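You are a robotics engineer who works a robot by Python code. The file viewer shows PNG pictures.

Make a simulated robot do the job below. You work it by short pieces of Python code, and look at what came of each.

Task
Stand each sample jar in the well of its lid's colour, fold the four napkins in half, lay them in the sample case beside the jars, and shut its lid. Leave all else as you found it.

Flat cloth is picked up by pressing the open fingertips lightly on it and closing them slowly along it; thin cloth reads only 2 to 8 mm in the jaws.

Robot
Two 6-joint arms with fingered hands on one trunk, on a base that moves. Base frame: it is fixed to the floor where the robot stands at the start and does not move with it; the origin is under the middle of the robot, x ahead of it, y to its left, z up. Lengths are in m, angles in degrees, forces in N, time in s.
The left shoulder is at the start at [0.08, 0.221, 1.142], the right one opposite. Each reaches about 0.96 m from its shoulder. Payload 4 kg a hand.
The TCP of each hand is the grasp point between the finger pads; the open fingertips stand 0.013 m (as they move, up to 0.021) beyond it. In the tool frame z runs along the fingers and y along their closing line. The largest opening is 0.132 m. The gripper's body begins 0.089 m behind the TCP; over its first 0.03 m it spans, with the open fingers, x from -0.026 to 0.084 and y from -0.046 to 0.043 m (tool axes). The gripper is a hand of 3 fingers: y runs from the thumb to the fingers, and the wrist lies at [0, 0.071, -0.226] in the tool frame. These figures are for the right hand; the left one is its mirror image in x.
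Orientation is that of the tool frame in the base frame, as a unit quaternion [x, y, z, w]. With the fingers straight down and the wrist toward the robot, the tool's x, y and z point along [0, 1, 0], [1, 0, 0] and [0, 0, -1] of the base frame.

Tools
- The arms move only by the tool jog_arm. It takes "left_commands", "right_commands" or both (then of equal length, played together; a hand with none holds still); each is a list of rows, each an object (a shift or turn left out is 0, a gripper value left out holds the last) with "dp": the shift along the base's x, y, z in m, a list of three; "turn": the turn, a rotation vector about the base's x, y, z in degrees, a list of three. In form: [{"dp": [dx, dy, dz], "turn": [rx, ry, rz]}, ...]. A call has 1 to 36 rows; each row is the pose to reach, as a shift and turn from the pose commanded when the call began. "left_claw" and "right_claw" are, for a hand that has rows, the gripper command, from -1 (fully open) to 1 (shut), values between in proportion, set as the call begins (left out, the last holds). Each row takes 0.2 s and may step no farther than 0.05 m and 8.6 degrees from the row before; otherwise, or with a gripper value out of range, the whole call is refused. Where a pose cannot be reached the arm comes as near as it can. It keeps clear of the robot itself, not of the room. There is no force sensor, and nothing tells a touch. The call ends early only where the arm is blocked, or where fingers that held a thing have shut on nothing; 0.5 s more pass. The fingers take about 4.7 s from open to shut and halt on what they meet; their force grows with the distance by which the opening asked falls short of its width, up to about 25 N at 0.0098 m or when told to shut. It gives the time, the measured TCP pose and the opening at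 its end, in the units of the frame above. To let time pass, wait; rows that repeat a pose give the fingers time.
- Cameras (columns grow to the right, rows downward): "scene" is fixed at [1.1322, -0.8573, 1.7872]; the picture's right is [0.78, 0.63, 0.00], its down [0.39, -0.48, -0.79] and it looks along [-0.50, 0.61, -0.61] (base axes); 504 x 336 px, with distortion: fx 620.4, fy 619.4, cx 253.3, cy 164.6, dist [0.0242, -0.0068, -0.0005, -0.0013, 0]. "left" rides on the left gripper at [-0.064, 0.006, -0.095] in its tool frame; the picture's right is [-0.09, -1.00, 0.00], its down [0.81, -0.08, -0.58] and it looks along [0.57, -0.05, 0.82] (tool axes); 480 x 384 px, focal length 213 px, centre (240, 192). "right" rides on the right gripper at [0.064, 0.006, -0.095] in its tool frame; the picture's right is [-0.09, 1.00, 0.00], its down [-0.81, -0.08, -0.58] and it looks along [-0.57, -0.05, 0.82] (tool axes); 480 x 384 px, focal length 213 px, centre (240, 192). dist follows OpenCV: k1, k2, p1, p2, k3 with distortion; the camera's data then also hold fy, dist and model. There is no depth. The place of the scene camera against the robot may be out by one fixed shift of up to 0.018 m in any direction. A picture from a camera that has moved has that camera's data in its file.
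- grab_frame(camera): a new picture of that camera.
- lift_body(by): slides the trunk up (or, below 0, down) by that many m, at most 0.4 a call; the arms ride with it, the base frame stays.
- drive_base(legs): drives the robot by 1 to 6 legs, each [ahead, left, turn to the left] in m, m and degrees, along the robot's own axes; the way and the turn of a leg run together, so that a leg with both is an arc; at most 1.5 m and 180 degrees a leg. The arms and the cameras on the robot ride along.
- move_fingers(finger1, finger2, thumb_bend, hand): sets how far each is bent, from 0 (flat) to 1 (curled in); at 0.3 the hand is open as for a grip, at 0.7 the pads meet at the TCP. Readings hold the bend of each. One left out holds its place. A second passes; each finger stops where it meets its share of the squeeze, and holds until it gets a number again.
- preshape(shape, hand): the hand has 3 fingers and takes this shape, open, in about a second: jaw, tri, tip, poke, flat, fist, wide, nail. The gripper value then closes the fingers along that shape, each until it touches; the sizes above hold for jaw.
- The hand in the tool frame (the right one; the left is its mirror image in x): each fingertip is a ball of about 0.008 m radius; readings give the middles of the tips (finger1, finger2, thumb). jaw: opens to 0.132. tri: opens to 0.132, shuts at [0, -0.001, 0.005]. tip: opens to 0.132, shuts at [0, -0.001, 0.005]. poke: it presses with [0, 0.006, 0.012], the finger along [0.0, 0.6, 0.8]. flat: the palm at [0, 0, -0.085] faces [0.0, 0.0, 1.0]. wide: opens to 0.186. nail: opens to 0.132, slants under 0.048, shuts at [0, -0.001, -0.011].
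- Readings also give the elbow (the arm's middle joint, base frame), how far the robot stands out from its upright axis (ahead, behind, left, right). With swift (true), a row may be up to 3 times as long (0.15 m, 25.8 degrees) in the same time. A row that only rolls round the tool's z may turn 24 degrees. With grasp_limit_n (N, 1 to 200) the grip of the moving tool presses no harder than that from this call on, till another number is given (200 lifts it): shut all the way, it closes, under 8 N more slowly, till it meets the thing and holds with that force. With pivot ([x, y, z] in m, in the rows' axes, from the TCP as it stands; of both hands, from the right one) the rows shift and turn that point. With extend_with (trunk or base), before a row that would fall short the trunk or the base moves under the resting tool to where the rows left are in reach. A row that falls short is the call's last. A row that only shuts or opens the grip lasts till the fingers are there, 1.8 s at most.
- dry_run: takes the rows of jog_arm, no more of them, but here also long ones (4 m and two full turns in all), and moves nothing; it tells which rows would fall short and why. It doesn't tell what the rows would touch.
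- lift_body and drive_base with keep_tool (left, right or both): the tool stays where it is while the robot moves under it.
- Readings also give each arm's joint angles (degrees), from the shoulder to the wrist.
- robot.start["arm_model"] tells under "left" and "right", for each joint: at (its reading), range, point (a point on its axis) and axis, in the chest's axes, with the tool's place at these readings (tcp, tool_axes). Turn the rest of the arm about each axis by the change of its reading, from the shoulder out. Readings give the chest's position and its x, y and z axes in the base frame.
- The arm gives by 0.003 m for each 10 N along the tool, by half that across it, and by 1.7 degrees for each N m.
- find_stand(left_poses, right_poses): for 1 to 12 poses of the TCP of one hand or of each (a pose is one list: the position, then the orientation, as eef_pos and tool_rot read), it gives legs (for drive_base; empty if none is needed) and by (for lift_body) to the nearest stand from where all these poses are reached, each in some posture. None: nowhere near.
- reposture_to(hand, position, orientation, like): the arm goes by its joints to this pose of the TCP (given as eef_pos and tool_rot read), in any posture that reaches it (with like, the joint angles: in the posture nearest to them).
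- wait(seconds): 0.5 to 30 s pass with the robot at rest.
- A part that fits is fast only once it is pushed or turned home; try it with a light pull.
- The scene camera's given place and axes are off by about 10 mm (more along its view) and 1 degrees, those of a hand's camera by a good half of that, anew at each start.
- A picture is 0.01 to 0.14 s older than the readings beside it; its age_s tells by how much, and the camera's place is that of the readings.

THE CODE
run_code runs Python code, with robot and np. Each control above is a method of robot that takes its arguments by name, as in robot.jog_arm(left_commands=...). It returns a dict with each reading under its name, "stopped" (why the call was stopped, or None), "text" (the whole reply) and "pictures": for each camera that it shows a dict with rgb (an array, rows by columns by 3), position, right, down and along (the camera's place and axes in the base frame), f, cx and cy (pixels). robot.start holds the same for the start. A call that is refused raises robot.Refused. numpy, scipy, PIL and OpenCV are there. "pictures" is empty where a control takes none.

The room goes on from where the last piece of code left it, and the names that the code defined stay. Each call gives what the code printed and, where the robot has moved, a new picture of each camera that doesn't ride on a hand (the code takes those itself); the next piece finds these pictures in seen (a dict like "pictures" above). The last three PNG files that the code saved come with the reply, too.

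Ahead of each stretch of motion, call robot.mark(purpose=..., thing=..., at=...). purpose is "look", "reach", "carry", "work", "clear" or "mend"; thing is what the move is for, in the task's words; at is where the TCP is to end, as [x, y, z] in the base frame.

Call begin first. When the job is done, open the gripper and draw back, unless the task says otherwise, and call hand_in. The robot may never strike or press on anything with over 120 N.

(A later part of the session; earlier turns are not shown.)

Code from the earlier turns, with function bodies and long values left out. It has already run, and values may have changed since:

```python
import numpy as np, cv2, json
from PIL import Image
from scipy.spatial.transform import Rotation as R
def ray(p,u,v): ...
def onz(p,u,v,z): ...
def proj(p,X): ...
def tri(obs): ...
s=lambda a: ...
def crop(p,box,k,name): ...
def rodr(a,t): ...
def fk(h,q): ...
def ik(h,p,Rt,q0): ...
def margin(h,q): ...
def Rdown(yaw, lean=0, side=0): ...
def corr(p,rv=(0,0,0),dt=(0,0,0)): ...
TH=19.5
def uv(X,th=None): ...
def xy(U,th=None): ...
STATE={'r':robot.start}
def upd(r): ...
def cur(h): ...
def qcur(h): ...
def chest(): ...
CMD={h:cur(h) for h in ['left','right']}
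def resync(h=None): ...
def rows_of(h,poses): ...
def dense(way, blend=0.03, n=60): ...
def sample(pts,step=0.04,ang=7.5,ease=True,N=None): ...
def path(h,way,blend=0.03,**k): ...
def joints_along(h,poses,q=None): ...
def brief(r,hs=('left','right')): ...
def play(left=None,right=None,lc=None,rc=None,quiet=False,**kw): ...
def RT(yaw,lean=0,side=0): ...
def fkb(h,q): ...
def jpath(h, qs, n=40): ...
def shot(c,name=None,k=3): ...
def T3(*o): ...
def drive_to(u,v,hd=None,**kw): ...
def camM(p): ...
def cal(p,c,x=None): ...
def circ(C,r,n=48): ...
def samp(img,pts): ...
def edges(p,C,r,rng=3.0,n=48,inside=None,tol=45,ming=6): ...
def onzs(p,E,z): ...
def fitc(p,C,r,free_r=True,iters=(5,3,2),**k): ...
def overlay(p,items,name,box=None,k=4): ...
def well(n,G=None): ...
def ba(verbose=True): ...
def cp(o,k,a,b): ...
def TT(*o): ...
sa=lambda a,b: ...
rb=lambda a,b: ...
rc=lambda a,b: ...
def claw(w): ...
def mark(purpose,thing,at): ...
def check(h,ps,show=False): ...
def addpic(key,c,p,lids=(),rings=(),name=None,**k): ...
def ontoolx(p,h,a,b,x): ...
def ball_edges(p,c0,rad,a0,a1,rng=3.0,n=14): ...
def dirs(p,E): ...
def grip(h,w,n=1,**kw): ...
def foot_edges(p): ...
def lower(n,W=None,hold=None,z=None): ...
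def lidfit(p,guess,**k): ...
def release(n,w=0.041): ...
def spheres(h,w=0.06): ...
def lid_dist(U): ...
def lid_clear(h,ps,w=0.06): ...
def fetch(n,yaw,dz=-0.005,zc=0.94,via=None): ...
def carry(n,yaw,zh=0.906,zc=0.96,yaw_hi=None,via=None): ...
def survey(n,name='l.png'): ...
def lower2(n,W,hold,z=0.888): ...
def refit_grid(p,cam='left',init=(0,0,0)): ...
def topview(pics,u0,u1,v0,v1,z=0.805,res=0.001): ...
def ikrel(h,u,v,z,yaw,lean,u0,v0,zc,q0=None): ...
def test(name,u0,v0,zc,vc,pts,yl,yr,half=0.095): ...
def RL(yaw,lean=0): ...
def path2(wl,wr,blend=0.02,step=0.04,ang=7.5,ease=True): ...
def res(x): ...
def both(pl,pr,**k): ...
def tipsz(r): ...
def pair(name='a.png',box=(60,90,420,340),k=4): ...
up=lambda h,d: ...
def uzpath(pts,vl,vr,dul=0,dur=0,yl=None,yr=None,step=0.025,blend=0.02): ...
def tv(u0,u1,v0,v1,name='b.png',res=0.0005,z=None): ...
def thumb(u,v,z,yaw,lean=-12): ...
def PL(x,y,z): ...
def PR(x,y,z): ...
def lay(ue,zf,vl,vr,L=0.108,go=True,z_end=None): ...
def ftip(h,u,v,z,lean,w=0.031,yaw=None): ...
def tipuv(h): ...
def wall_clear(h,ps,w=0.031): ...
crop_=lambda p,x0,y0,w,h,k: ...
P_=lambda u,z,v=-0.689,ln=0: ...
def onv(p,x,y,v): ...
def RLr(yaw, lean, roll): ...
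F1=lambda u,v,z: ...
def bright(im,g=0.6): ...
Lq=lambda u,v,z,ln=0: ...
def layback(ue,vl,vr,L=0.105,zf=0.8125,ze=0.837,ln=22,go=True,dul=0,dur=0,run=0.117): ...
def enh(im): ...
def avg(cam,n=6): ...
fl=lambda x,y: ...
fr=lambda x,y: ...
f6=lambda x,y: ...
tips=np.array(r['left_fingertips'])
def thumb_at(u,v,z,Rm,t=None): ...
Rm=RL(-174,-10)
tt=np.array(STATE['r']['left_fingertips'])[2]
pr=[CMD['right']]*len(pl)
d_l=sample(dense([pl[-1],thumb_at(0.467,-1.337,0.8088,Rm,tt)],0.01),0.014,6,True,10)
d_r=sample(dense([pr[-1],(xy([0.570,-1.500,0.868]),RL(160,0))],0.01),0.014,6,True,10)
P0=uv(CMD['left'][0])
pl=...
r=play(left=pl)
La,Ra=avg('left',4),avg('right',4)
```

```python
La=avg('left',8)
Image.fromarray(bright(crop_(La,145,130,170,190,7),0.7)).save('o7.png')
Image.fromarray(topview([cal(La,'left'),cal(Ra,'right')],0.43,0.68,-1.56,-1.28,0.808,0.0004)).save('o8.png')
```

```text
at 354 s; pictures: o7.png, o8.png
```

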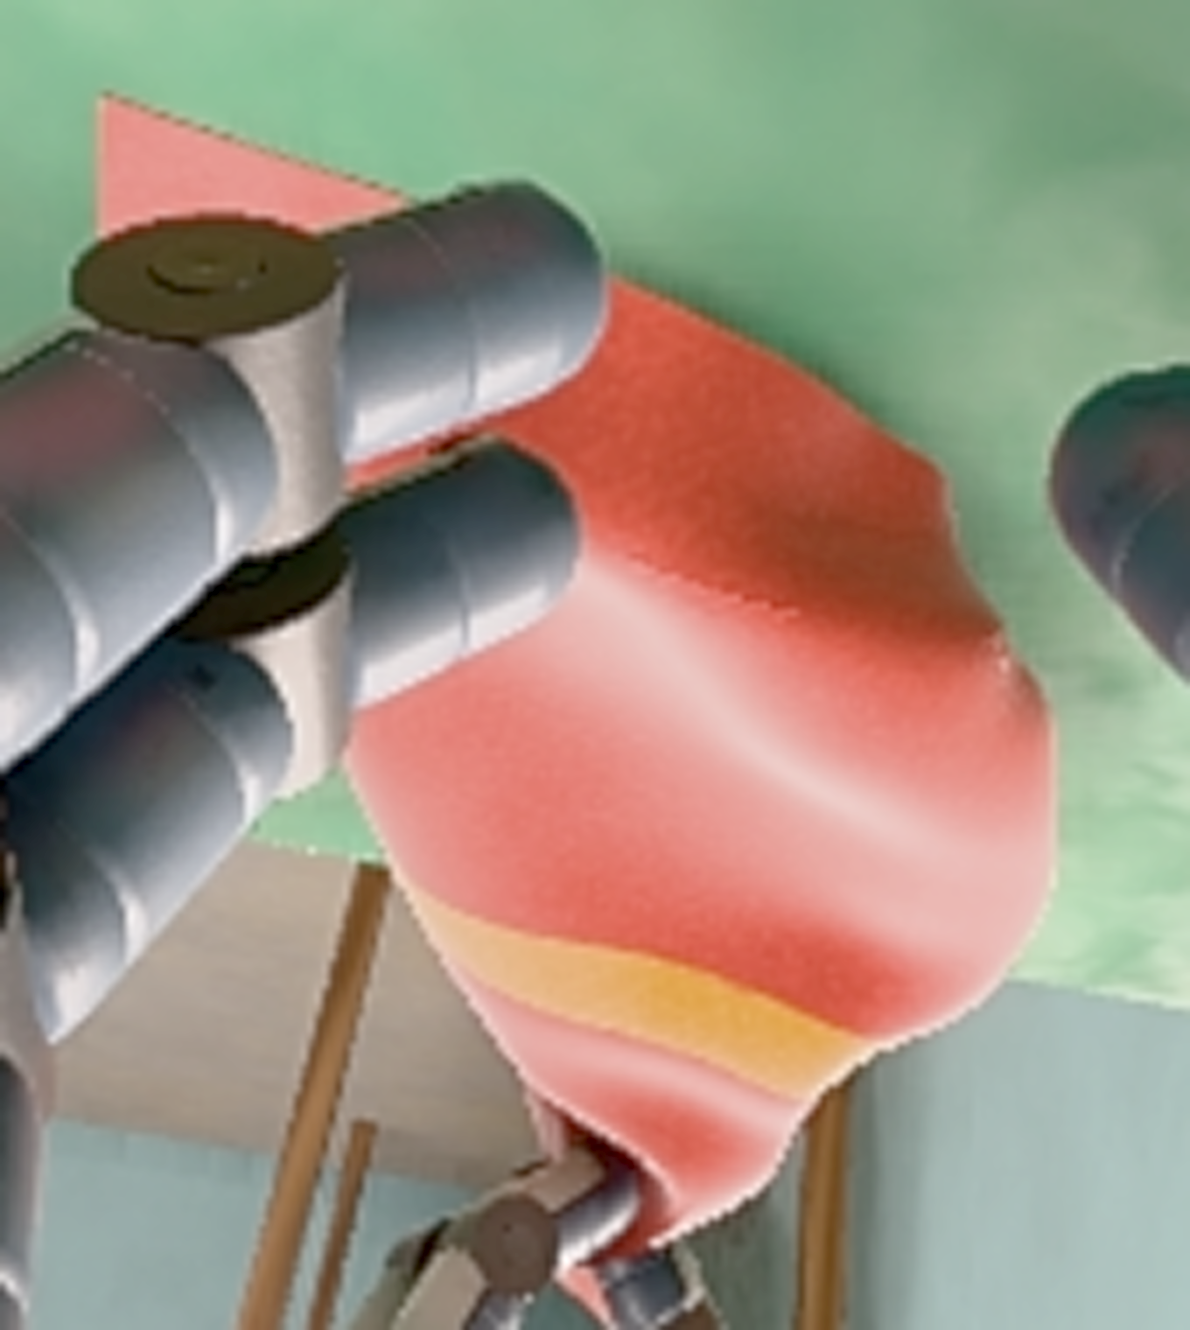

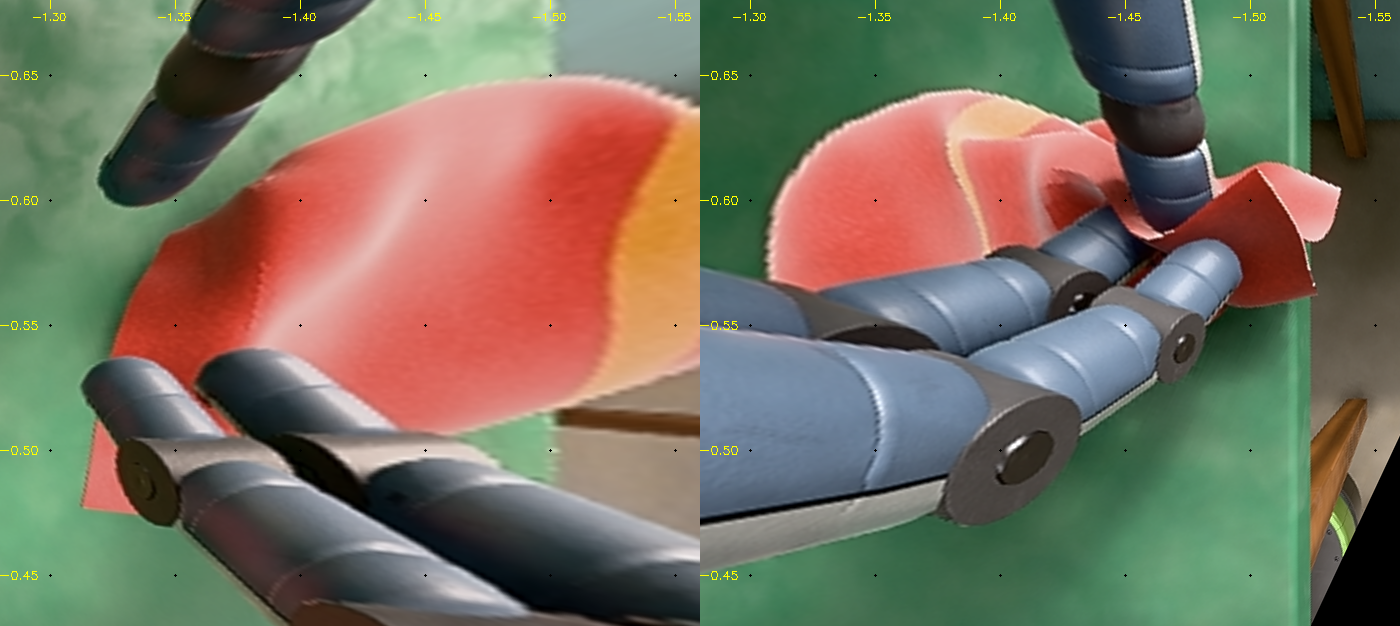

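```python
La1=La
mark('mend','red napkin',xy([0.580,-1.292,0.828]))
pl=path('left',[(xy([0.580,-1.292,0.828]),RLr(-174,-3,42))],step=0.02,ang=6)
check('left',pl)
r=play(left=pl,lc=claw(0.085))
La=avg('left',8)
Image.fromarray(bright(crop_(La,100,130,240,220,6),0.6)).save('o9.png')
print(uv(La['position']))
```

```text
left rows 7 ik err 0.0000 margin 21 last q [ -17.    6.    0.   88.   23.  -49. -151.] elbow zmin 1.014
t 355.7 stopped None base [0.4533, -1.1608, 20.1] chest [0.455, -1.1579, 1.3819]
  left uv [ 0.58   -1.293   0.8282] w 0.0856 q [-17.7, 6.2, 0.0, 88.8, 22.4, -49.1, -150.5] err [ 0.0003 -0.0009  0.0002] 0.3
[ 0.5727 -1.1826  0.8575]
at 356 s; pictures: scene, o9.png
```

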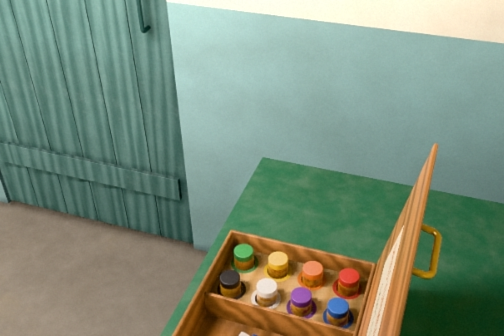

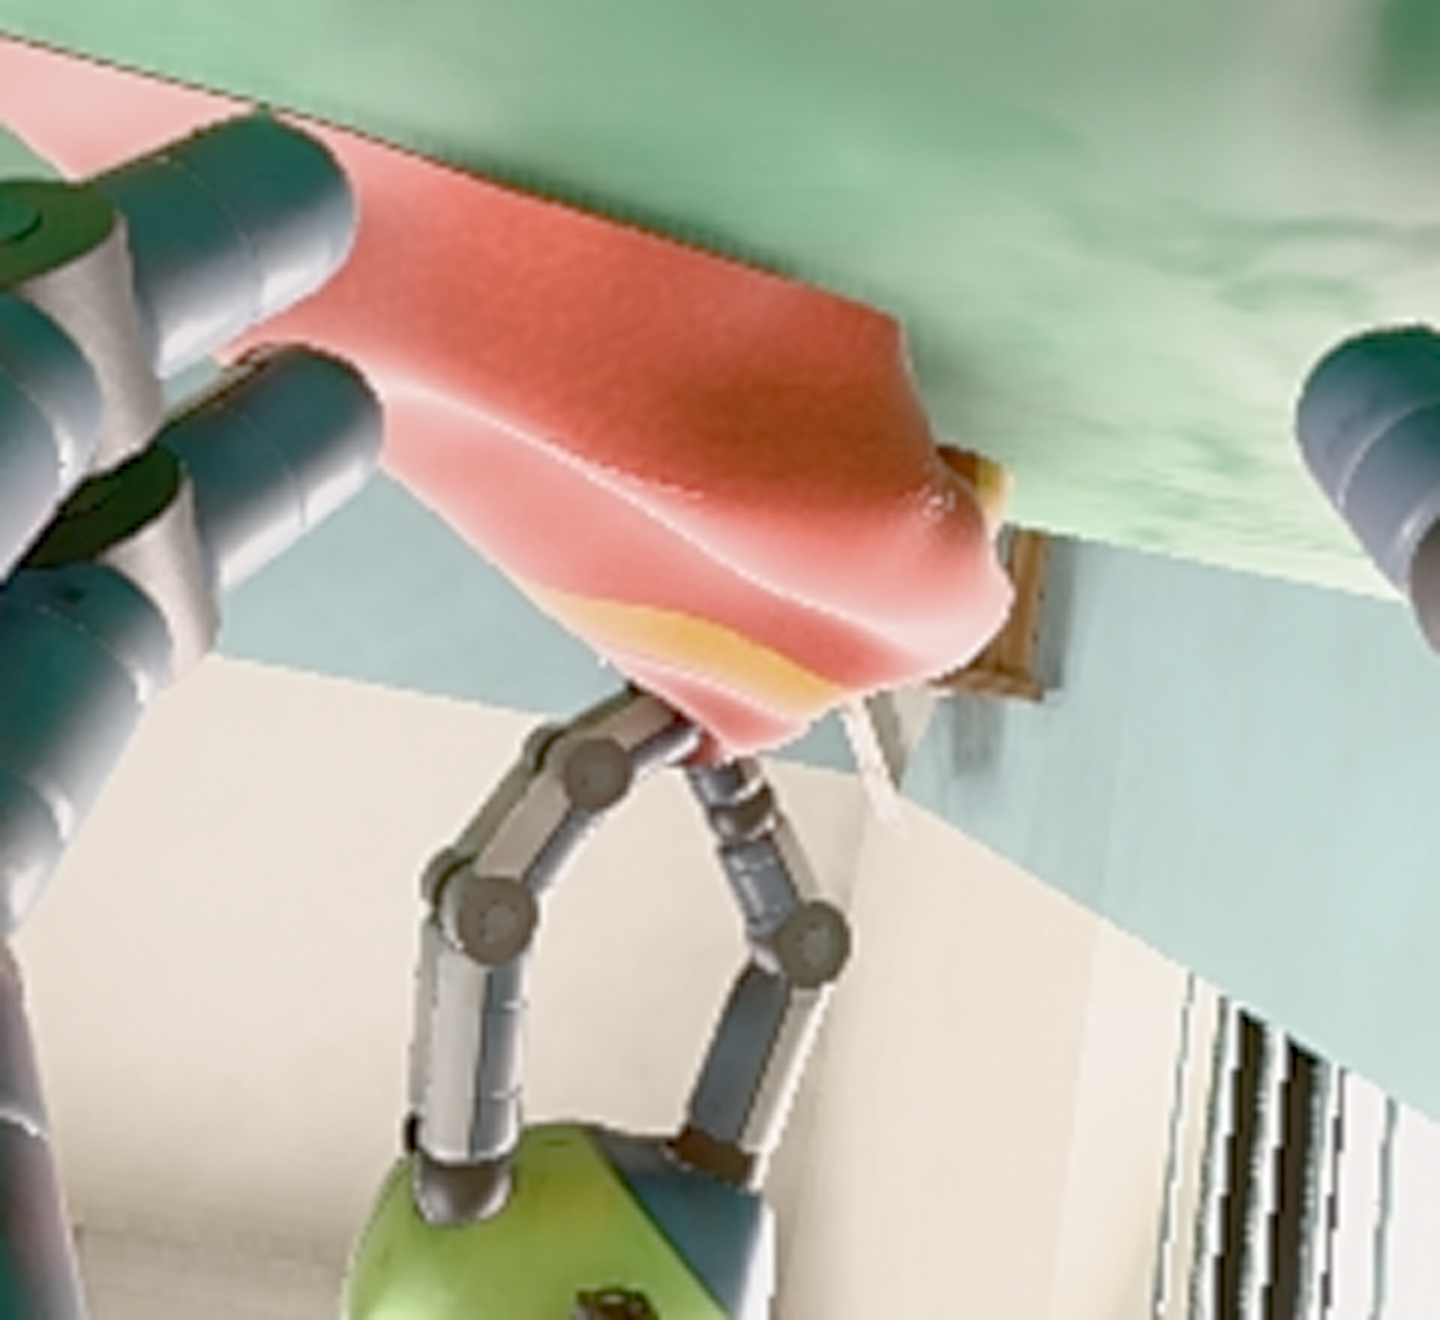

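```python
mark('mend','red napkin',xy([0.55,-1.38,1.10]))
wl=[(xy([0.57,-1.24,0.87]),RLr(-176,0,46)),(xy([0.55,-1.22,0.94]),RLr(-178,0,50))]
wr=[(xy([0.565,-1.47,0.98]),RL(163,0)),(xy([0.55,-1.38,1.10]),RL(172,0))]
pl,pr=path2(wl,wr,blend=0.04,step=0.028,ang=6)
check('left',pl);check('right',pr)
r=both(pl,pr)
La,Ra=avg('left',6),avg('right',6)
Image.fromarray(bright(np.concatenate([cv2.resize(p['rgb'],None,fx=2.0,fy=2.0,interpolation=cv2.INTER_CUBIC) for p in (La,Ra)],1),0.8)).save('p1.png')
```

```text
left rows 11 ik err 0.0000 margin 14 last q [  -5.   -1.    0.  111.   36.  -62. -158.] elbow zmin 1.007
right rows 11 ik err 0.0000 margin 3 last q [ -14.   21.    0.  130.  -16. -112. -168.] elbow zmin 1.009
t 358.5 stopped None base [0.4533, -1.1608, 20.1] chest [0.4547, -1.1572, 1.3819]
  left uv [ 0.55   -1.2206  0.9403] w 0.0856 q [-5.2, -1.7, 0.0, 111.9, 35.8, -61.9, -157.0] err [ 0.0002 -0.0006  0.0003] 0.2
  right uv [ 0.5501 -1.3816  1.1002] w 0.0 q [-13.7, 20.9, 0.0, 130.4, -15.3, -112.6, -168.5] err [ 0.0006 -0.0014  0.0002] 0.2
at 360 s; pictures: scene, p1.png
```

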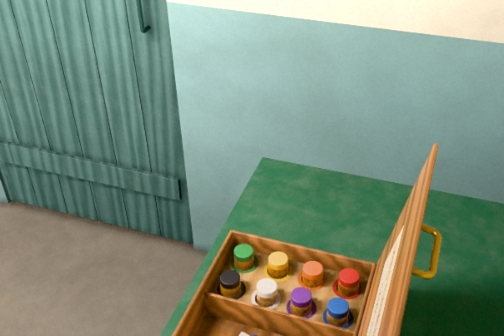

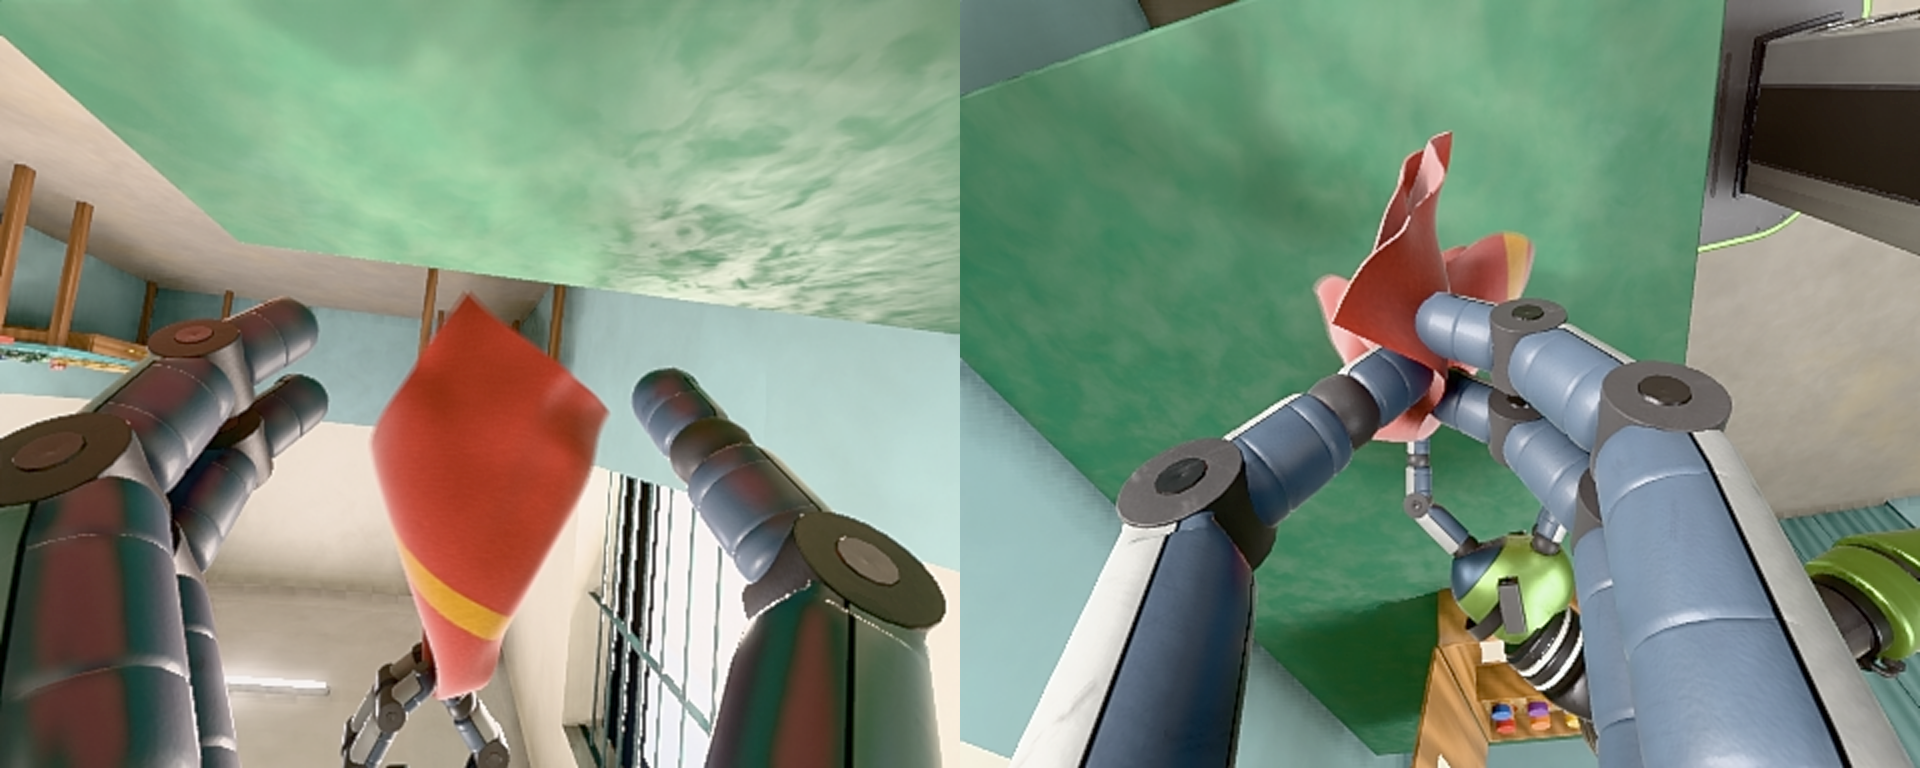

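```python
La,Ra=avg('left',8),avg('right',8)
a=crop_(La,170,135,150,225,6)[::-1,::-1]
b=crop_(Ra,160,55,150,180,7)
b=cv2.copyMakeBorder(b,0,a.shape[0]-b.shape[0],0,0,0)
Image.fromarray(bright(np.concatenate([a,b],1),0.6)).save('p2.png')
Lc,Rc=cal(La,'left'),cal(Ra,'right')
print('fold end',TT((Lc,(303.5,205)),(Rc,(178,139.5))))
print('near ridge',TT((Lc,(186,220)),(Rc,(266,117))))
for v in (-1.32,-1.34,-1.36):print(onv(Lc,234.5,146,v))
print(robot.start['arm_model']['left'])
```

```text
fold end (array([ 0.6343, -1.3577,  0.9322]), array([0.002, 0.002]))
near ridge (array([ 0.5094, -1.3678,  0.9639]), array([0.0107, 0.0107]))
[ 0.5456 -1.32    0.8832]
[ 0.5459 -1.34    0.8769]
[ 0.5463 -1.36    0.8705]
{'at': [17.78, 36.69, 0.0, 67.04, -13.38, -113.13, -18.69], 'range': [[-107.0, 107.0], [-66.0, 124.0], [0.0, 0.0], [2.0, 147.0], [-164.0, 164.0], [-115.0, 115.0], [-172.0, 172.0]], 'point': [[0.0759, 0.2201, 0.1041], [0.0762, 0.2201, 0.0005], [0.1405, 0.2407, -0.0895], [0.3195, 0.298, -0.2767], [0.4293, 0.3332, -0.2872], [0.6443, 0.4022, -0.2313], [0.6287, 0.4128, -0.2987]], 'axis': [[-0.0033, -0.0006, 1.0], [0.3054, -0.9522, 0.0004], [0.0, 0.0, 0.0], [0.3054, -0.9522, 0.0004], [-0.9243, -0.2965, -0.2405], [0.3501, -0.9095, -0.2242], [0.223, -0.1515, 0.963]], 'slides': [False, False, False, False, False, False, False], 'tcp': [0.6841, 0.4421, -0.4609], 'tool_axes': [[-0.04, 0.9856, 0.1644], [0.8895, -0.0398, 0.4552], [0.4552, 0.1644, -0.8751]]}
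at 360 s; pictures: p2.png
```

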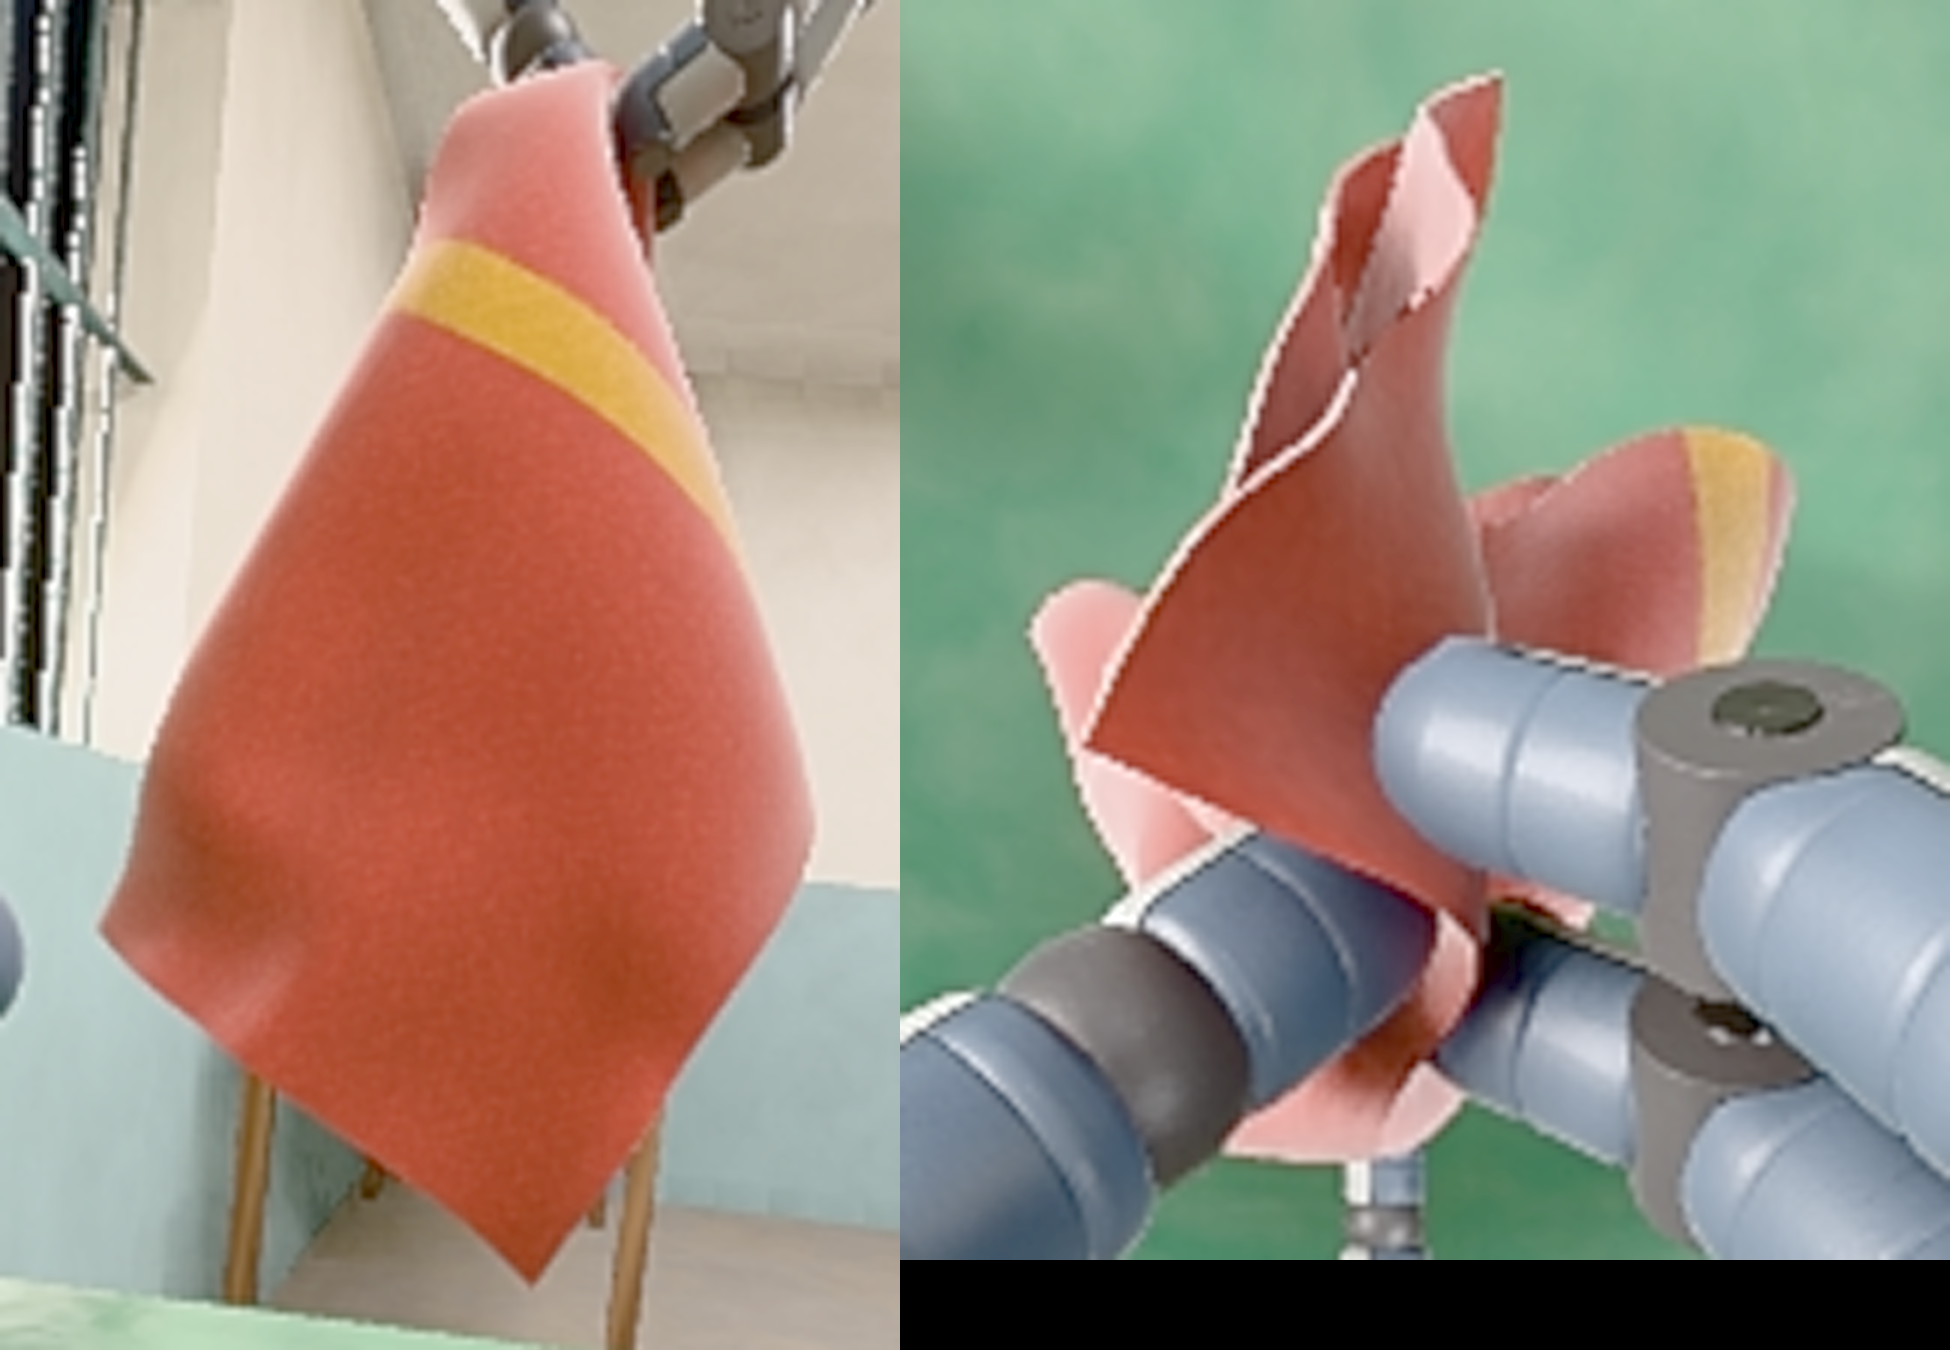

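```python
RT=R.from_euler('z',TH,degrees=True).as_matrix()
def Rzy(z,y):
    z=np.array(z,float);z/=np.linalg.norm(z);y=np.array(y,float);y=y-z*(y@z);y/=np.linalg.norm(y)
    return RT@np.array([np.cross(y,z),y,z]).T
def arm_sph(h,q,w):
    p,Rm,pts=fkb(h,q);c,r_=spheres(h,w);C=list(p+c@Rm.T);Rr=list(r_)
    for t in np.linspace(0,1,7): C.append(pts[3]*(1-t)+pts[5]*t);Rr.append(0.055)
    return np.array(C),np.array(Rr)
def gap(ql,qr,wl=0.07,wr=0.0):
    A_,ra=arm_sph('left',ql,wl);B_,rb=arm_sph('right',qr,wr)
    return (np.linalg.norm(A_[:,None]-B_[None],axis=2)-ra[:,None]-rb[None]).min()
G=np.array([0.609,-1.353,0.954]);nrm=np.array([0.2,0.98,0.0]);e_=np.array([-0.85,0.15,-0.5]);fup=np.array([-0.45,0.05,0.89])
c,A=chest();qr=qcur('right')
for sg,name in ((-1,'T'),(1,'F')):
  for p in (35,45,55,65):
    for a in (20,35,50):
        pr_,ar=np.radians(p),np.radians(a)
        z=np.array([-np.cos(pr_)*np.cos(ar),-np.cos(pr_)*np.sin(ar),-np.sin(pr_)])
        Rm_=Rzy(z,sg*nrm)
        best=None
        for q0 in ([-30,30,0,70,-20,-100,-60],[-30,30,0,70,-20,-100,90],[-10,30,0,70,30,-100,-60],[-10,30,0,70,30,-100,90]):
            q,e=ik('left',A.T@(xy(G)-c),A.T@Rm_,q0)
            if best is None or e<best[1]-1e-5:best=(q,e)
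        q,e=best
        print(name,p,a,'err %.3f margin %.0f gap %.3f'%(e,margin('left',q),gap(q,qr)),np.round(q),'off normal %.0f, to fold %.0f'%(np.degrees(np.arcsin(abs(z@nrm))),np.degrees(np.arccos(-z@fup))))
```

```text
T 35 20 err 0.057 margin 0 gap 0.047 [ -26.   67.    0.    8.   -1. -115.  -78.] off normal 25, to fold 80
T 35 35 err 0.032 margin 1 gap 0.069 [ -24.   64.    0.   12.    6. -114.  -76.] off normal 36, to fold 77
T 35 50 err 0.001 margin 7 gap 0.085 [ -22.   63.    0.   12.   12. -108.  -78.] off normal 46, to fold 72
T 45 20 err 0.035 margin 1 gap 0.026 [ -29.   66.    0.   12.   -7. -114.  -79.] off normal 22, to fold 70
T 45 35 err 0.013 margin 4 gap 0.049 [ -26.   65.    0.   12.   -1. -111.  -78.] off normal 31, to fold 67
T 45 50 err 0.006 margin 0 gap 0.071 [ -25.   54.    0.   35.    4. -115.  -78.] off normal 38, to fold 63
T 55 20 err 0.014 margin 4 gap 0.003 [ -31.   67.    0.   12.  -13. -111.  -78.] off normal 17, to fold 60
T 55 35 err 0.001 margin 0 gap 0.023 [ -29.   59.    0.   27.   -8. -115.  -78.] off normal 25, to fold 58
T 55 50 err 0.013 margin 0 gap 0.042 [ -28.   51.    0.   43.   -5. -115.  -79.] off normal 30, to fold 54
T 65 20 err 0.002 margin 0 gap -0.020 [ -33.   61.    0.   26.  -20. -115.  -78.] off normal 13, to fold 51
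T 65 35 err 0.012 margin 0 gap -0.004 [ -32.   56.    0.   34.  -17. -115.  -79.] off normal 18, to fold 48
T 65 50 err 0.017 margin 0 gap 0.009 [ -31.   48.    0.   50.  -14. -115.  -79.] off normal 22, to fold 46
F 35 20 err 0.023 margin 10 gap 0.102 [-17.  60.   0.  12.  70. -94. 120.] off normal 25, to fold 80
F 35 35 err 0.004 margin 10 gap 0.111 [-15.  57.   0.  12.  79. -92. 114.] off normal 36, to fold 77
F 35 50 err 0.000 margin 25 gap 0.104 [-14.  41.   0.  41.  87. -90. 117.] off normal 46, to fold 72
F 45 20 err 0.007 margin 10 gap 0.097 [-19.  61.   0.  12.  66. -94. 113.] off normal 22, to fold 70
F 45 35 err 0.000 margin 20 gap 0.099 [-17.  48.   0.  35.  74. -95. 118.] off normal 31, to fold 67
F 45 50 err 0.000 margin 23 gap 0.090 [-15.  39.   0.  51.  80. -92. 115.] off normal 38, to fold 63
F 55 20 err 0.000 margin 17 gap 0.083 [-20.  51.   0.  36.  62. -98. 118.] off normal 17, to fold 60
F 55 35 err 0.000 margin 19 gap 0.082 [-18.  43.   0.  49.  67. -96. 118.] off normal 25, to fold 58
F 55 50 err 0.000 margin 22 gap 0.080 [-17.  37.   0.  59.  72. -93. 115.] off normal 30, to fold 54
F 65 20 err 0.000 margin 16 gap 0.063 [-22.  44.   0.  52.  56. -99. 119.] off normal 13, to fold 51
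F 65 35 err 0.000 margin 18 gap 0.063 [-21.  40.   0.  59.  60. -97. 118.] off normal 18, to fold 48
F 65 50 err 0.000 margin 20 gap 0.061 [-20.  36.   0.  66.  63. -95. 115.] off normal 22, to fold 46
at 360 s; pictures: none, as the robot has not moved
```

```python
pr_,ar=np.radians(48),np.radians(30)
zg=np.array([-np.cos(pr_)*np.cos(ar),-np.cos(pr_)*np.sin(ar),-np.sin(pr_)]);Rg=Rzy(zg,nrm)
pre=G-0.062*zg+np.array([0,0.005,0])
qg,e=ik('left',A.T@(xy(G)-c),A.T@Rg,[-18,45,0,40,70,-95,118]);print(np.round(qg),e)
qp,e=ik('left',A.T@(xy(pre)-c),A.T@Rg,qg);print(np.round(qp),e,pre)
# final two-hand poses, left on the positive side of its roll joint
for vl in (-1.00,-0.96,-0.92):
    q,e=ik('left',A.T@(xy([0.535,vl,1.035])-c),A.T@RL(180,0),[10,20,0,110,10,-100,160]);q2,e2=ik('right',A.T@(xy([0.535,vl-0.175,1.035])-c),A.T@RL(180,0),qr)
    print(vl,np.round(q),round(e,4),np.round(q2),round(e2,4),gap(q,q2,0,0))
```

```text
[-18.  50.   0.  34.  70. -96. 118.] 6.985306240579286e-14
[-15.  59.   0.  24.  69. -98. 116.] 6.755762198780482e-11 [ 0.6449 -1.3273  1.0001]
-1.0 [   4.   10.    0.  131.    4. -100.  172.] 0.0214 [ -39.   22.    0.  112.  -25. -100. -152.] 0.0 0.060324639855358686
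-0.96 [  10.   10.    0.  130.    7. -101.  172.] 0.0057 [ -43.   25.    0.  107.  -27. -100. -149.] 0.0 0.0562814048666537
-0.92 [  16.   12.    0.  128.   11. -101.  169.] 0.0 [ -46.   29.    0.  100.  -28.  -99. -145.] 0.0 0.055001207729993146
at 360 s; pictures: none, as the robot has not moved
```

```python
def minrot(a,b):
    ax=np.cross(a,b);s=np.linalg.norm(ax)
    return R.from_rotvec(ax/s*np.arctan2(s,a@b)) if s>1e-9 else R.identity()
def twistpath(P0,R0,ctrl,P1,R1,sign,N,tw_end=1.0):
    sw=minrot(R0[:,2],R1[:,2]);Rs=sw.as_matrix()@R0
    rel=Rs.T@R1;phi=np.degrees(np.arctan2(rel[1,0],rel[0,0]))
    if np.sign(phi)!=sign: phi+=360*sign
    w=np.ones(N);w[0]=0.5;w[-1]=0.3;w[-2]=0.65;ts=np.cumsum(w)/w.sum();out=[]
    for t in ts:
        p=(1-t)**2*P0+2*t*(1-t)*ctrl+t*t*P1
        out.append((p,R.from_rotvec(t*sw.as_rotvec()).as_matrix()@R0@R.from_euler('z',phi*min(1,t/tw_end),degrees=True).as_matrix()))
    print('phi',phi);return out
pl=twistpath(CMD['left'][0],CMD['left'][1],xy([0.60,-1.19,0.99]),xy(pre),Rg,-1,18)
js=joints_along('left',pl)
nap=[(np.array([0.55,-1.37,1.08]),0.03),(np.array([0.555,-1.36,1.03]),0.04),(np.array([0.56,-1.36,0.98]),0.05),(np.array([0.565,-1.36,0.93]),0.055),(np.array([0.615,-1.357,0.945]),0.018),(np.array([0.545,-1.34,0.89]),0.02)]
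for (p,Rm_),(q,e) in zip(pl,js):
    C,rr=arm_sph('left',q,0.07);U=np.array([uv(x) for x in C])
    print(np.round(uv(p),3),np.round(q),'e %.4f gap %.3f nap %.3f table %.3f'%(e,gap(q,qr),min((np.linalg.norm(U-n,axis=1)-rr-r_).min() for n,r_ in nap),(U[:,2]-rr).min()-0.805))
d=robot.dry_run(left_commands=rows_of('left',pl));print(d['text'][:600])
```

```text
phi -280.8396371193546
[ 0.553 -1.218  0.943] [  -6.    1.    0.  111.   30.  -67. -147.] e 0.0000 gap 0.179 nap 0.074 table 0.120
[ 0.559 -1.216  0.949] [  -7.    5.    0.  111.   20.  -79. -130.] e 0.0000 gap 0.162 nap 0.067 table 0.116
[ 0.565 -1.215  0.954] [  -9.   10.    0.  108.   13.  -93. -116.] e 0.0000 gap 0.148 nap 0.059 table 0.114
[ 0.571 -1.215  0.959] [ -10.   16.    0.  103.    8. -106. -104.] e 0.0000 gap 0.140 nap 0.053 table 0.114
[ 0.577 -1.216  0.964] [ -11.   21.    0.   97.    6. -115.  -93.] e 0.0079 gap 0.139 nap 0.051 table 0.113
[ 0.583 -1.219  0.969] [ -10.   23.    0.   90.    9. -115.  -82.] e 0.0472 gap 0.147 nap 0.049 table 0.095
[ 0.589 -1.222  0.973] [ -10.   26.    0.   81.   13. -115.  -71.] e 0.0840 gap 0.160 nap 0.045 table 0.079
[ 0.595 -1.227  0.977] [ -12.   68.    0.    2.    7. -115.  -64.] e 0.0573 gap 0.164 nap 0.062 table 0.126
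[ 0.6   -1.234  0.981] [ -12.   68.    0.    2.   12. -115.  -50.] e 0.0616 gap 0.152 nap 0.063 table 0.118
[ 0.606 -1.241  0.984] [ -12.   67.    0.    2.   21. -115.  -32.] e 0.0791 gap 0.141 nap 0.061 table 0.113
[ 0.612 -1.25   0.988] [ -13.   67.    0.    2.   33. -115.   -7.] e 0.0907 gap 0.131 nap 0.034 table 0.104
[ 0.617 -1.26   0.99 ] [ -13.   67.    0.    2.   47. -115.   20.] e 0.0852 gap 0.124 nap 0.017 table 0.109
[ 0.623 -1.271  0.993] [ -13.   67.    0.    2.   57. -115.   43.] e 0.0627 gap 0.101 nap 0.010 table 0.124
[ 0.629 -1.283  0.995] [ -12.   68.    0.    2.   65. -115.   60.] e 0.0290 gap 0.092 nap 0.011 table 0.142
[ 0.634 -1.297  0.997] [ -12.   63.    0.   12.   71. -115.   80.] e 0.0026 gap 0.086 nap 0.016 table 0.151
[ 0.64  -1.312  0.999] [ -13.   65.    0.    9.   71. -105.   94.] e 0.0000 gap 0.089 nap 0.022 table 0.154
[ 0.643 -1.322  1.   ] [-14.  69.   0.   2.  69. -97. 100.] e 0.0001 gap 0.096 nap 0.029 table 0.158
[ 0.645 -1.327  1.   ] [-15.  69.   0.   2.  68. -94. 105.] e 0.0009 gap 0.101 nap 0.033 table 0.160
left hand would fall short: row 5, 6, 7, 8, 9, 10, 11, 12, 13, 14, 15, 16, 17, 18 (row 5: joint 5 at its end (1 is at the shoulder); short by 0.002 m and 3.0 degrees; another posture of the arm reaches the last pose; with extend_with the robot looks for a place from which the rows are in reach)
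left fingertips at the last pose, as now bent (base frame): [[1.04, -0.996, 0.971], [1.02, -0.998, 0.985], [1.068, -1.082, 1.016]]
at 360 s; pictures: scene
```

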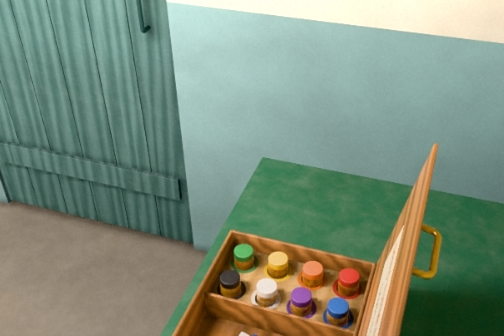

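```python
def jpath(h,q0,q1,bow,N,t7=1.0):
    w=np.ones(N);w[0]=0.5;w[-1]=0.3;w[-2]=0.65;ts=np.cumsum(w)/w.sum();out=[];qs=[]
    for t in ts:
        q=q0+(q1-q0)*t+np.array(bow)*4*t*(1-t);q[6]=q0[6]+(q1[6]-q0[6])*min(1,t/t7);qs.append(q);p,Rm_,_=fkb(h,q);out.append((p,Rm_))
    return out,qs
def report(pl,qs,w=0.07):
    prev=CMD['left']
    for (p,Rm_),q in zip(pl,qs):
        C,rr=arm_sph('left',q,w);U=np.array([uv(x) for x in C])
        print(np.round(uv(p),3),np.round(q),'gap %.3f nap %.3f table %.3f step %.3f %.1f'%(gap(q,qr),min((np.linalg.norm(U-n,axis=1)-rr-r_).min() for n,r_ in nap),(U[:,2]-rr).min()-0.805,np.linalg.norm(p-prev[0]),np.degrees(R.from_matrix(Rm_@prev[1].T).magnitude())));prev=(p,Rm_)
pl,qs=jpath('left',qcur('left').astype(float),qp,[4,0,0,0,0,0,0],18)
report(pl,qs)
d=robot.dry_run(left_commands=rows_of('left',pl));print(d['text'][:600])
```

```text
[ 0.556 -1.231  0.948] [  -5.    0.    0.  109.   37.  -63. -149.] gap 0.167 nap 0.065 table 0.123 step 0.015 9.3
[ 0.576 -1.248  0.964] [  -5.    4.    0.  104.   39.  -65. -132.] gap 0.133 nap 0.040 table 0.122 step 0.031 18.9
[ 0.603 -1.259  0.981] [  -5.    7.    0.   99.   41.  -67. -115.] gap 0.113 nap 0.033 table 0.128 step 0.034 18.8
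[ 0.635 -1.266  0.997] [ -5.  11.   0.  93.  43. -70. -99.] gap 0.114 nap 0.044 table 0.137 step 0.036 18.8
[ 0.671 -1.268  1.008] [ -5.  15.   0.  88.  45. -72. -82.] gap 0.131 nap 0.075 table 0.135 step 0.037 18.7
[ 0.707 -1.268  1.012] [ -5.  18.   0.  83.  47. -74. -66.] gap 0.157 nap 0.093 table 0.135 step 0.036 18.6
[ 0.741 -1.266  1.01 ] [ -5.  22.   0.  77.  49. -76. -49.] gap 0.162 nap 0.098 table 0.135 step 0.034 18.5
[ 0.769 -1.264  1.001] [ -6.  26.   0.  72.  51. -78. -32.] gap 0.168 nap 0.112 table 0.137 step 0.030 18.5
[ 0.79  -1.263  0.987] [ -6.  30.   0.  67.  53. -81. -16.] gap 0.177 nap 0.120 table 0.140 step 0.025 18.4
[ 0.802 -1.264  0.97 ] [ -7.  33.   0.  61.  55. -83.   1.] gap 0.190 nap 0.116 table 0.135 step 0.020 18.3
[ 0.803 -1.268  0.954] [ -8.  37.   0.  56.  57. -85.  17.] gap 0.204 nap 0.111 table 0.128 step 0.017 18.2
[ 0.793 -1.275  0.94 ] [ -9.  41.   0.  51.  59. -87.  34.] gap 0.200 nap 0.104 table 0.114 step 0.018 18.2
[ 0.773 -1.283  0.933] [-10.  44.   0.  45.  61. -89.  51.] gap 0.188 nap 0.097 table 0.100 step 0.023 18.1
[ 0.746 -1.293  0.935] [-11.  48.   0.  40.  63. -92.  67.] gap 0.173 nap 0.085 table 0.097 step 0.029 18.1
[ 0.713 -1.304  0.947] [-12.  52.   0.  35.  65. -94.  84.] gap 0.151 nap 0.061 table 0.109 step 0.037 18.0
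[ 0.678 -1.316  0.969] [-13.  55.   0.  29.  67. -96. 100.] gap 0.126 nap 0.043 table 0.129 step 0.043 18.0
[ 0.655 -1.324  0.989] [-14.  58.   0.  26.  69. -98. 111.] gap 0.108 nap 0.038 table 0.149 step 0.031 11.7
[ 0.645 -1.327  1.   ] [-15.  59.   0.  24.  69. -98. 116.] gap 0.100 nap 0.033 table 0.160 step 0.015 5.4
left hand would fall short: row 11, 12, 13, 14, 15, 16, 17, 18 (row 11: joint 6 at its end (1 is at the shoulder); short by 0.009 m and 170.0 degrees; another posture of the arm reaches the last pose; with extend_with the robot looks for a place from which the rows are in reach)
left fingertips at the last pose, as now bent (base frame): [[1.04, -0.996, 0.971], [1.02, -0.998, 0.985], [1.068, -1.082, 1.016]]
at 360 s; pictures: scene
```

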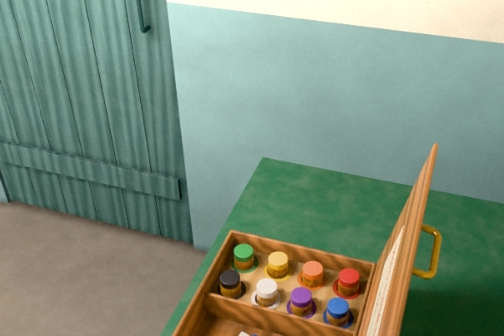

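```python
def rows_of(h,poses):
    p0,R0=CMD[h];out=[];prev=np.zeros(3)
    for p,Rm in poses:
        rv=np.degrees(R.from_matrix(Rm@R0.T).as_rotvec());n=np.linalg.norm(rv)
        if n>90:
            alt=rv*(1-360/n)
            if np.linalg.norm(alt-prev)<np.linalg.norm(rv-prev): rv=alt
        prev=rv;out.append(dict(dp=[float(a) for a in (p-p0)],turn=[float(a) for a in rv]))
    return out
N=18;w=np.ones(N);w[0]=0.5;w[-1]=0.3;w[-2]=0.65;ts=np.cumsum(w)/w.sum()
P0,P1,ct=CMD['left'][0],xy(pre),xy([0.76,-1.24,0.965])
pl2=[((1-t)**2*P0+2*t*(1-t)*ct+t*t*P1,Rm_) for t,(p,Rm_) in zip(ts,pl)]
pl2[-1]=(P1,Rg)
js=joints_along('left',pl2);print(max(e for q,e in js))
report(pl2,[q for q,e in js])
d=robot.dry_run(left_commands=rows_of('left',pl2));print(d['text'][:600])
```

```text
1.6826939378695324e-08
[ 0.562 -1.221  0.942] [  -3.    1.    0.  107.   38.  -63. -151.] gap 0.178 nap 0.070 table 0.116 step 0.013 9.3
[ 0.586 -1.224  0.945] [  -1.    5.    0.  100.   42.  -65. -137.] gap 0.164 nap 0.062 table 0.102 step 0.024 18.9
[ 0.606 -1.228  0.948] [  -0.    7.    0.   93.   45.  -66. -123.] gap 0.158 nap 0.062 table 0.095 step 0.021 18.8
[ 0.625 -1.232  0.951] [  -0.    9.    0.   89.   47.  -68. -107.] gap 0.161 nap 0.062 table 0.091 step 0.019 18.8
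[ 0.641 -1.236  0.954] [ -1.   9.   0.  86.  48. -70. -91.] gap 0.161 nap 0.068 table 0.082 step 0.017 18.7
[ 0.654 -1.241  0.958] [ -2.  10.   0.  86.  49. -72. -72.] gap 0.167 nap 0.081 table 0.080 step 0.015 18.6
[ 0.665 -1.246  0.961] [ -3.  10.   0.  87.  50. -76. -53.] gap 0.177 nap 0.076 table 0.087 step 0.013 18.5
[ 0.674 -1.252  0.965] [ -5.  10.   0.  89.  51. -79. -32.] gap 0.152 nap 0.067 table 0.101 step 0.011 18.5
[ 0.68  -1.259  0.969] [ -7.  11.   0.  91.  52. -84. -11.] gap 0.131 nap 0.054 table 0.121 step 0.010 18.4
[ 0.684 -1.266  0.972] [ -9.  14.   0.  92.  54. -88.  11.] gap 0.121 nap 0.045 table 0.137 step 0.009 18.3
[ 0.686 -1.273  0.976] [-10.  17.   0.  91.  56. -92.  31.] gap 0.124 nap 0.034 table 0.150 step 0.008 18.2
[ 0.685 -1.281  0.98 ] [-11.  22.   0.  88.  59. -95.  51.] gap 0.112 nap 0.033 table 0.153 step 0.009 18.2
[ 0.681 -1.289  0.984] [-12.  28.   0.  83.  62. -97.  70.] gap 0.100 nap 0.039 table 0.150 step 0.010 18.1
[ 0.676 -1.298  0.988] [-12.  34.   0.  74.  65. -99.  86.] gap 0.093 nap 0.043 table 0.151 step 0.011 18.1
[ 0.668 -1.308  0.992] [ -13.   40.    0.   63.   67. -100.  100.] gap 0.091 nap 0.041 table 0.155 step 0.013 18.0
[ 0.657 -1.317  0.996] [ -14.   48.    0.   49.   69. -100.  111.] gap 0.095 nap 0.038 table 0.156 step 0.015 18.0
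[ 0.649 -1.324  0.999] [-14.  54.   0.  35.  69. -99. 116.] gap 0.098 nap 0.035 table 0.158 step 0.011 11.7
[ 0.645 -1.327  1.   ] [-15.  59.   0.  24.  69. -98. 116.] gap 0.100 nap 0.033 table 0.160 step 0.005 5.4
left hand would fall short: row 18 (row 18: the arm is stretched; short by 0.004 m and 342.0 degrees; another posture of the arm reaches the last pose; with extend_with the robot looks for a place from which the rows are in reach)
left fingertips at the last pose, as now bent (base frame): [[1.04, -0.996, 0.971], [1.02, -0.998, 0.985], [1.068, -1.082, 1.016]]
at 360 s; pictures: scene
```

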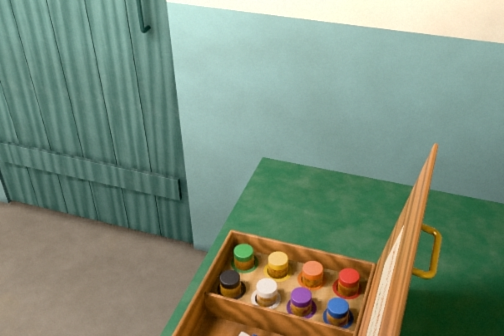

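```python
La1=La
pre=G-0.052*zg+np.array([0,0.004,0]);P1=xy(pre)
pl2=[((1-t)**2*P0+2*t*(1-t)*ct+t*t*P1,Rm_) for t,(p,Rm_) in zip(ts,pl)];pl2[-1]=(P1,Rg)
mark('mend','red napkin',P1)
r=play(left=pl2[:9],lc=claw(0.066),swift=True)
if not r['stopped']:
    r=play(left=pl2[9:],swift=True)
La,Ra=avg('left',6),avg('right',6)
Image.fromarray(bright(np.concatenate([cv2.resize(p['rgb'],None,fx=2.0,fy=2.0,interpolation=cv2.INTER_CUBIC) for p in (La,Ra)],1),0.8)).save('p3.png')
print(tipuv('left'))
```

```text
t 362.6 stopped None base [0.4533, -1.1608, 20.1] chest [0.4553, -1.1573, 1.3819]
  left uv [ 0.6786 -1.2605  0.967 ] w 0.0657 q [-7.2, 10.5, 0.0, 91.7, 52.2, -83.6, -10.4] err [ 0.0002 -0.0007  0.0005] 0.3
t 365.7 stopped None base [0.4533, -1.1608, 20.1] chest [0.4564, -1.1573, 1.3819]
  left uv [ 0.6389 -1.3324  0.9929] w 0.066 q [-15.4, 54.3, 0.0, 32.4, 69.7, -98.6, 119.6] err [ 0.     -0.0008  0.0003] 0.2
[[ 0.6425 -1.2982  0.9669]
 [ 0.6236 -1.2938  0.9815]
 [ 0.6396 -1.3727  1.0062]]
at 366 s; pictures: scene, p3.png
```

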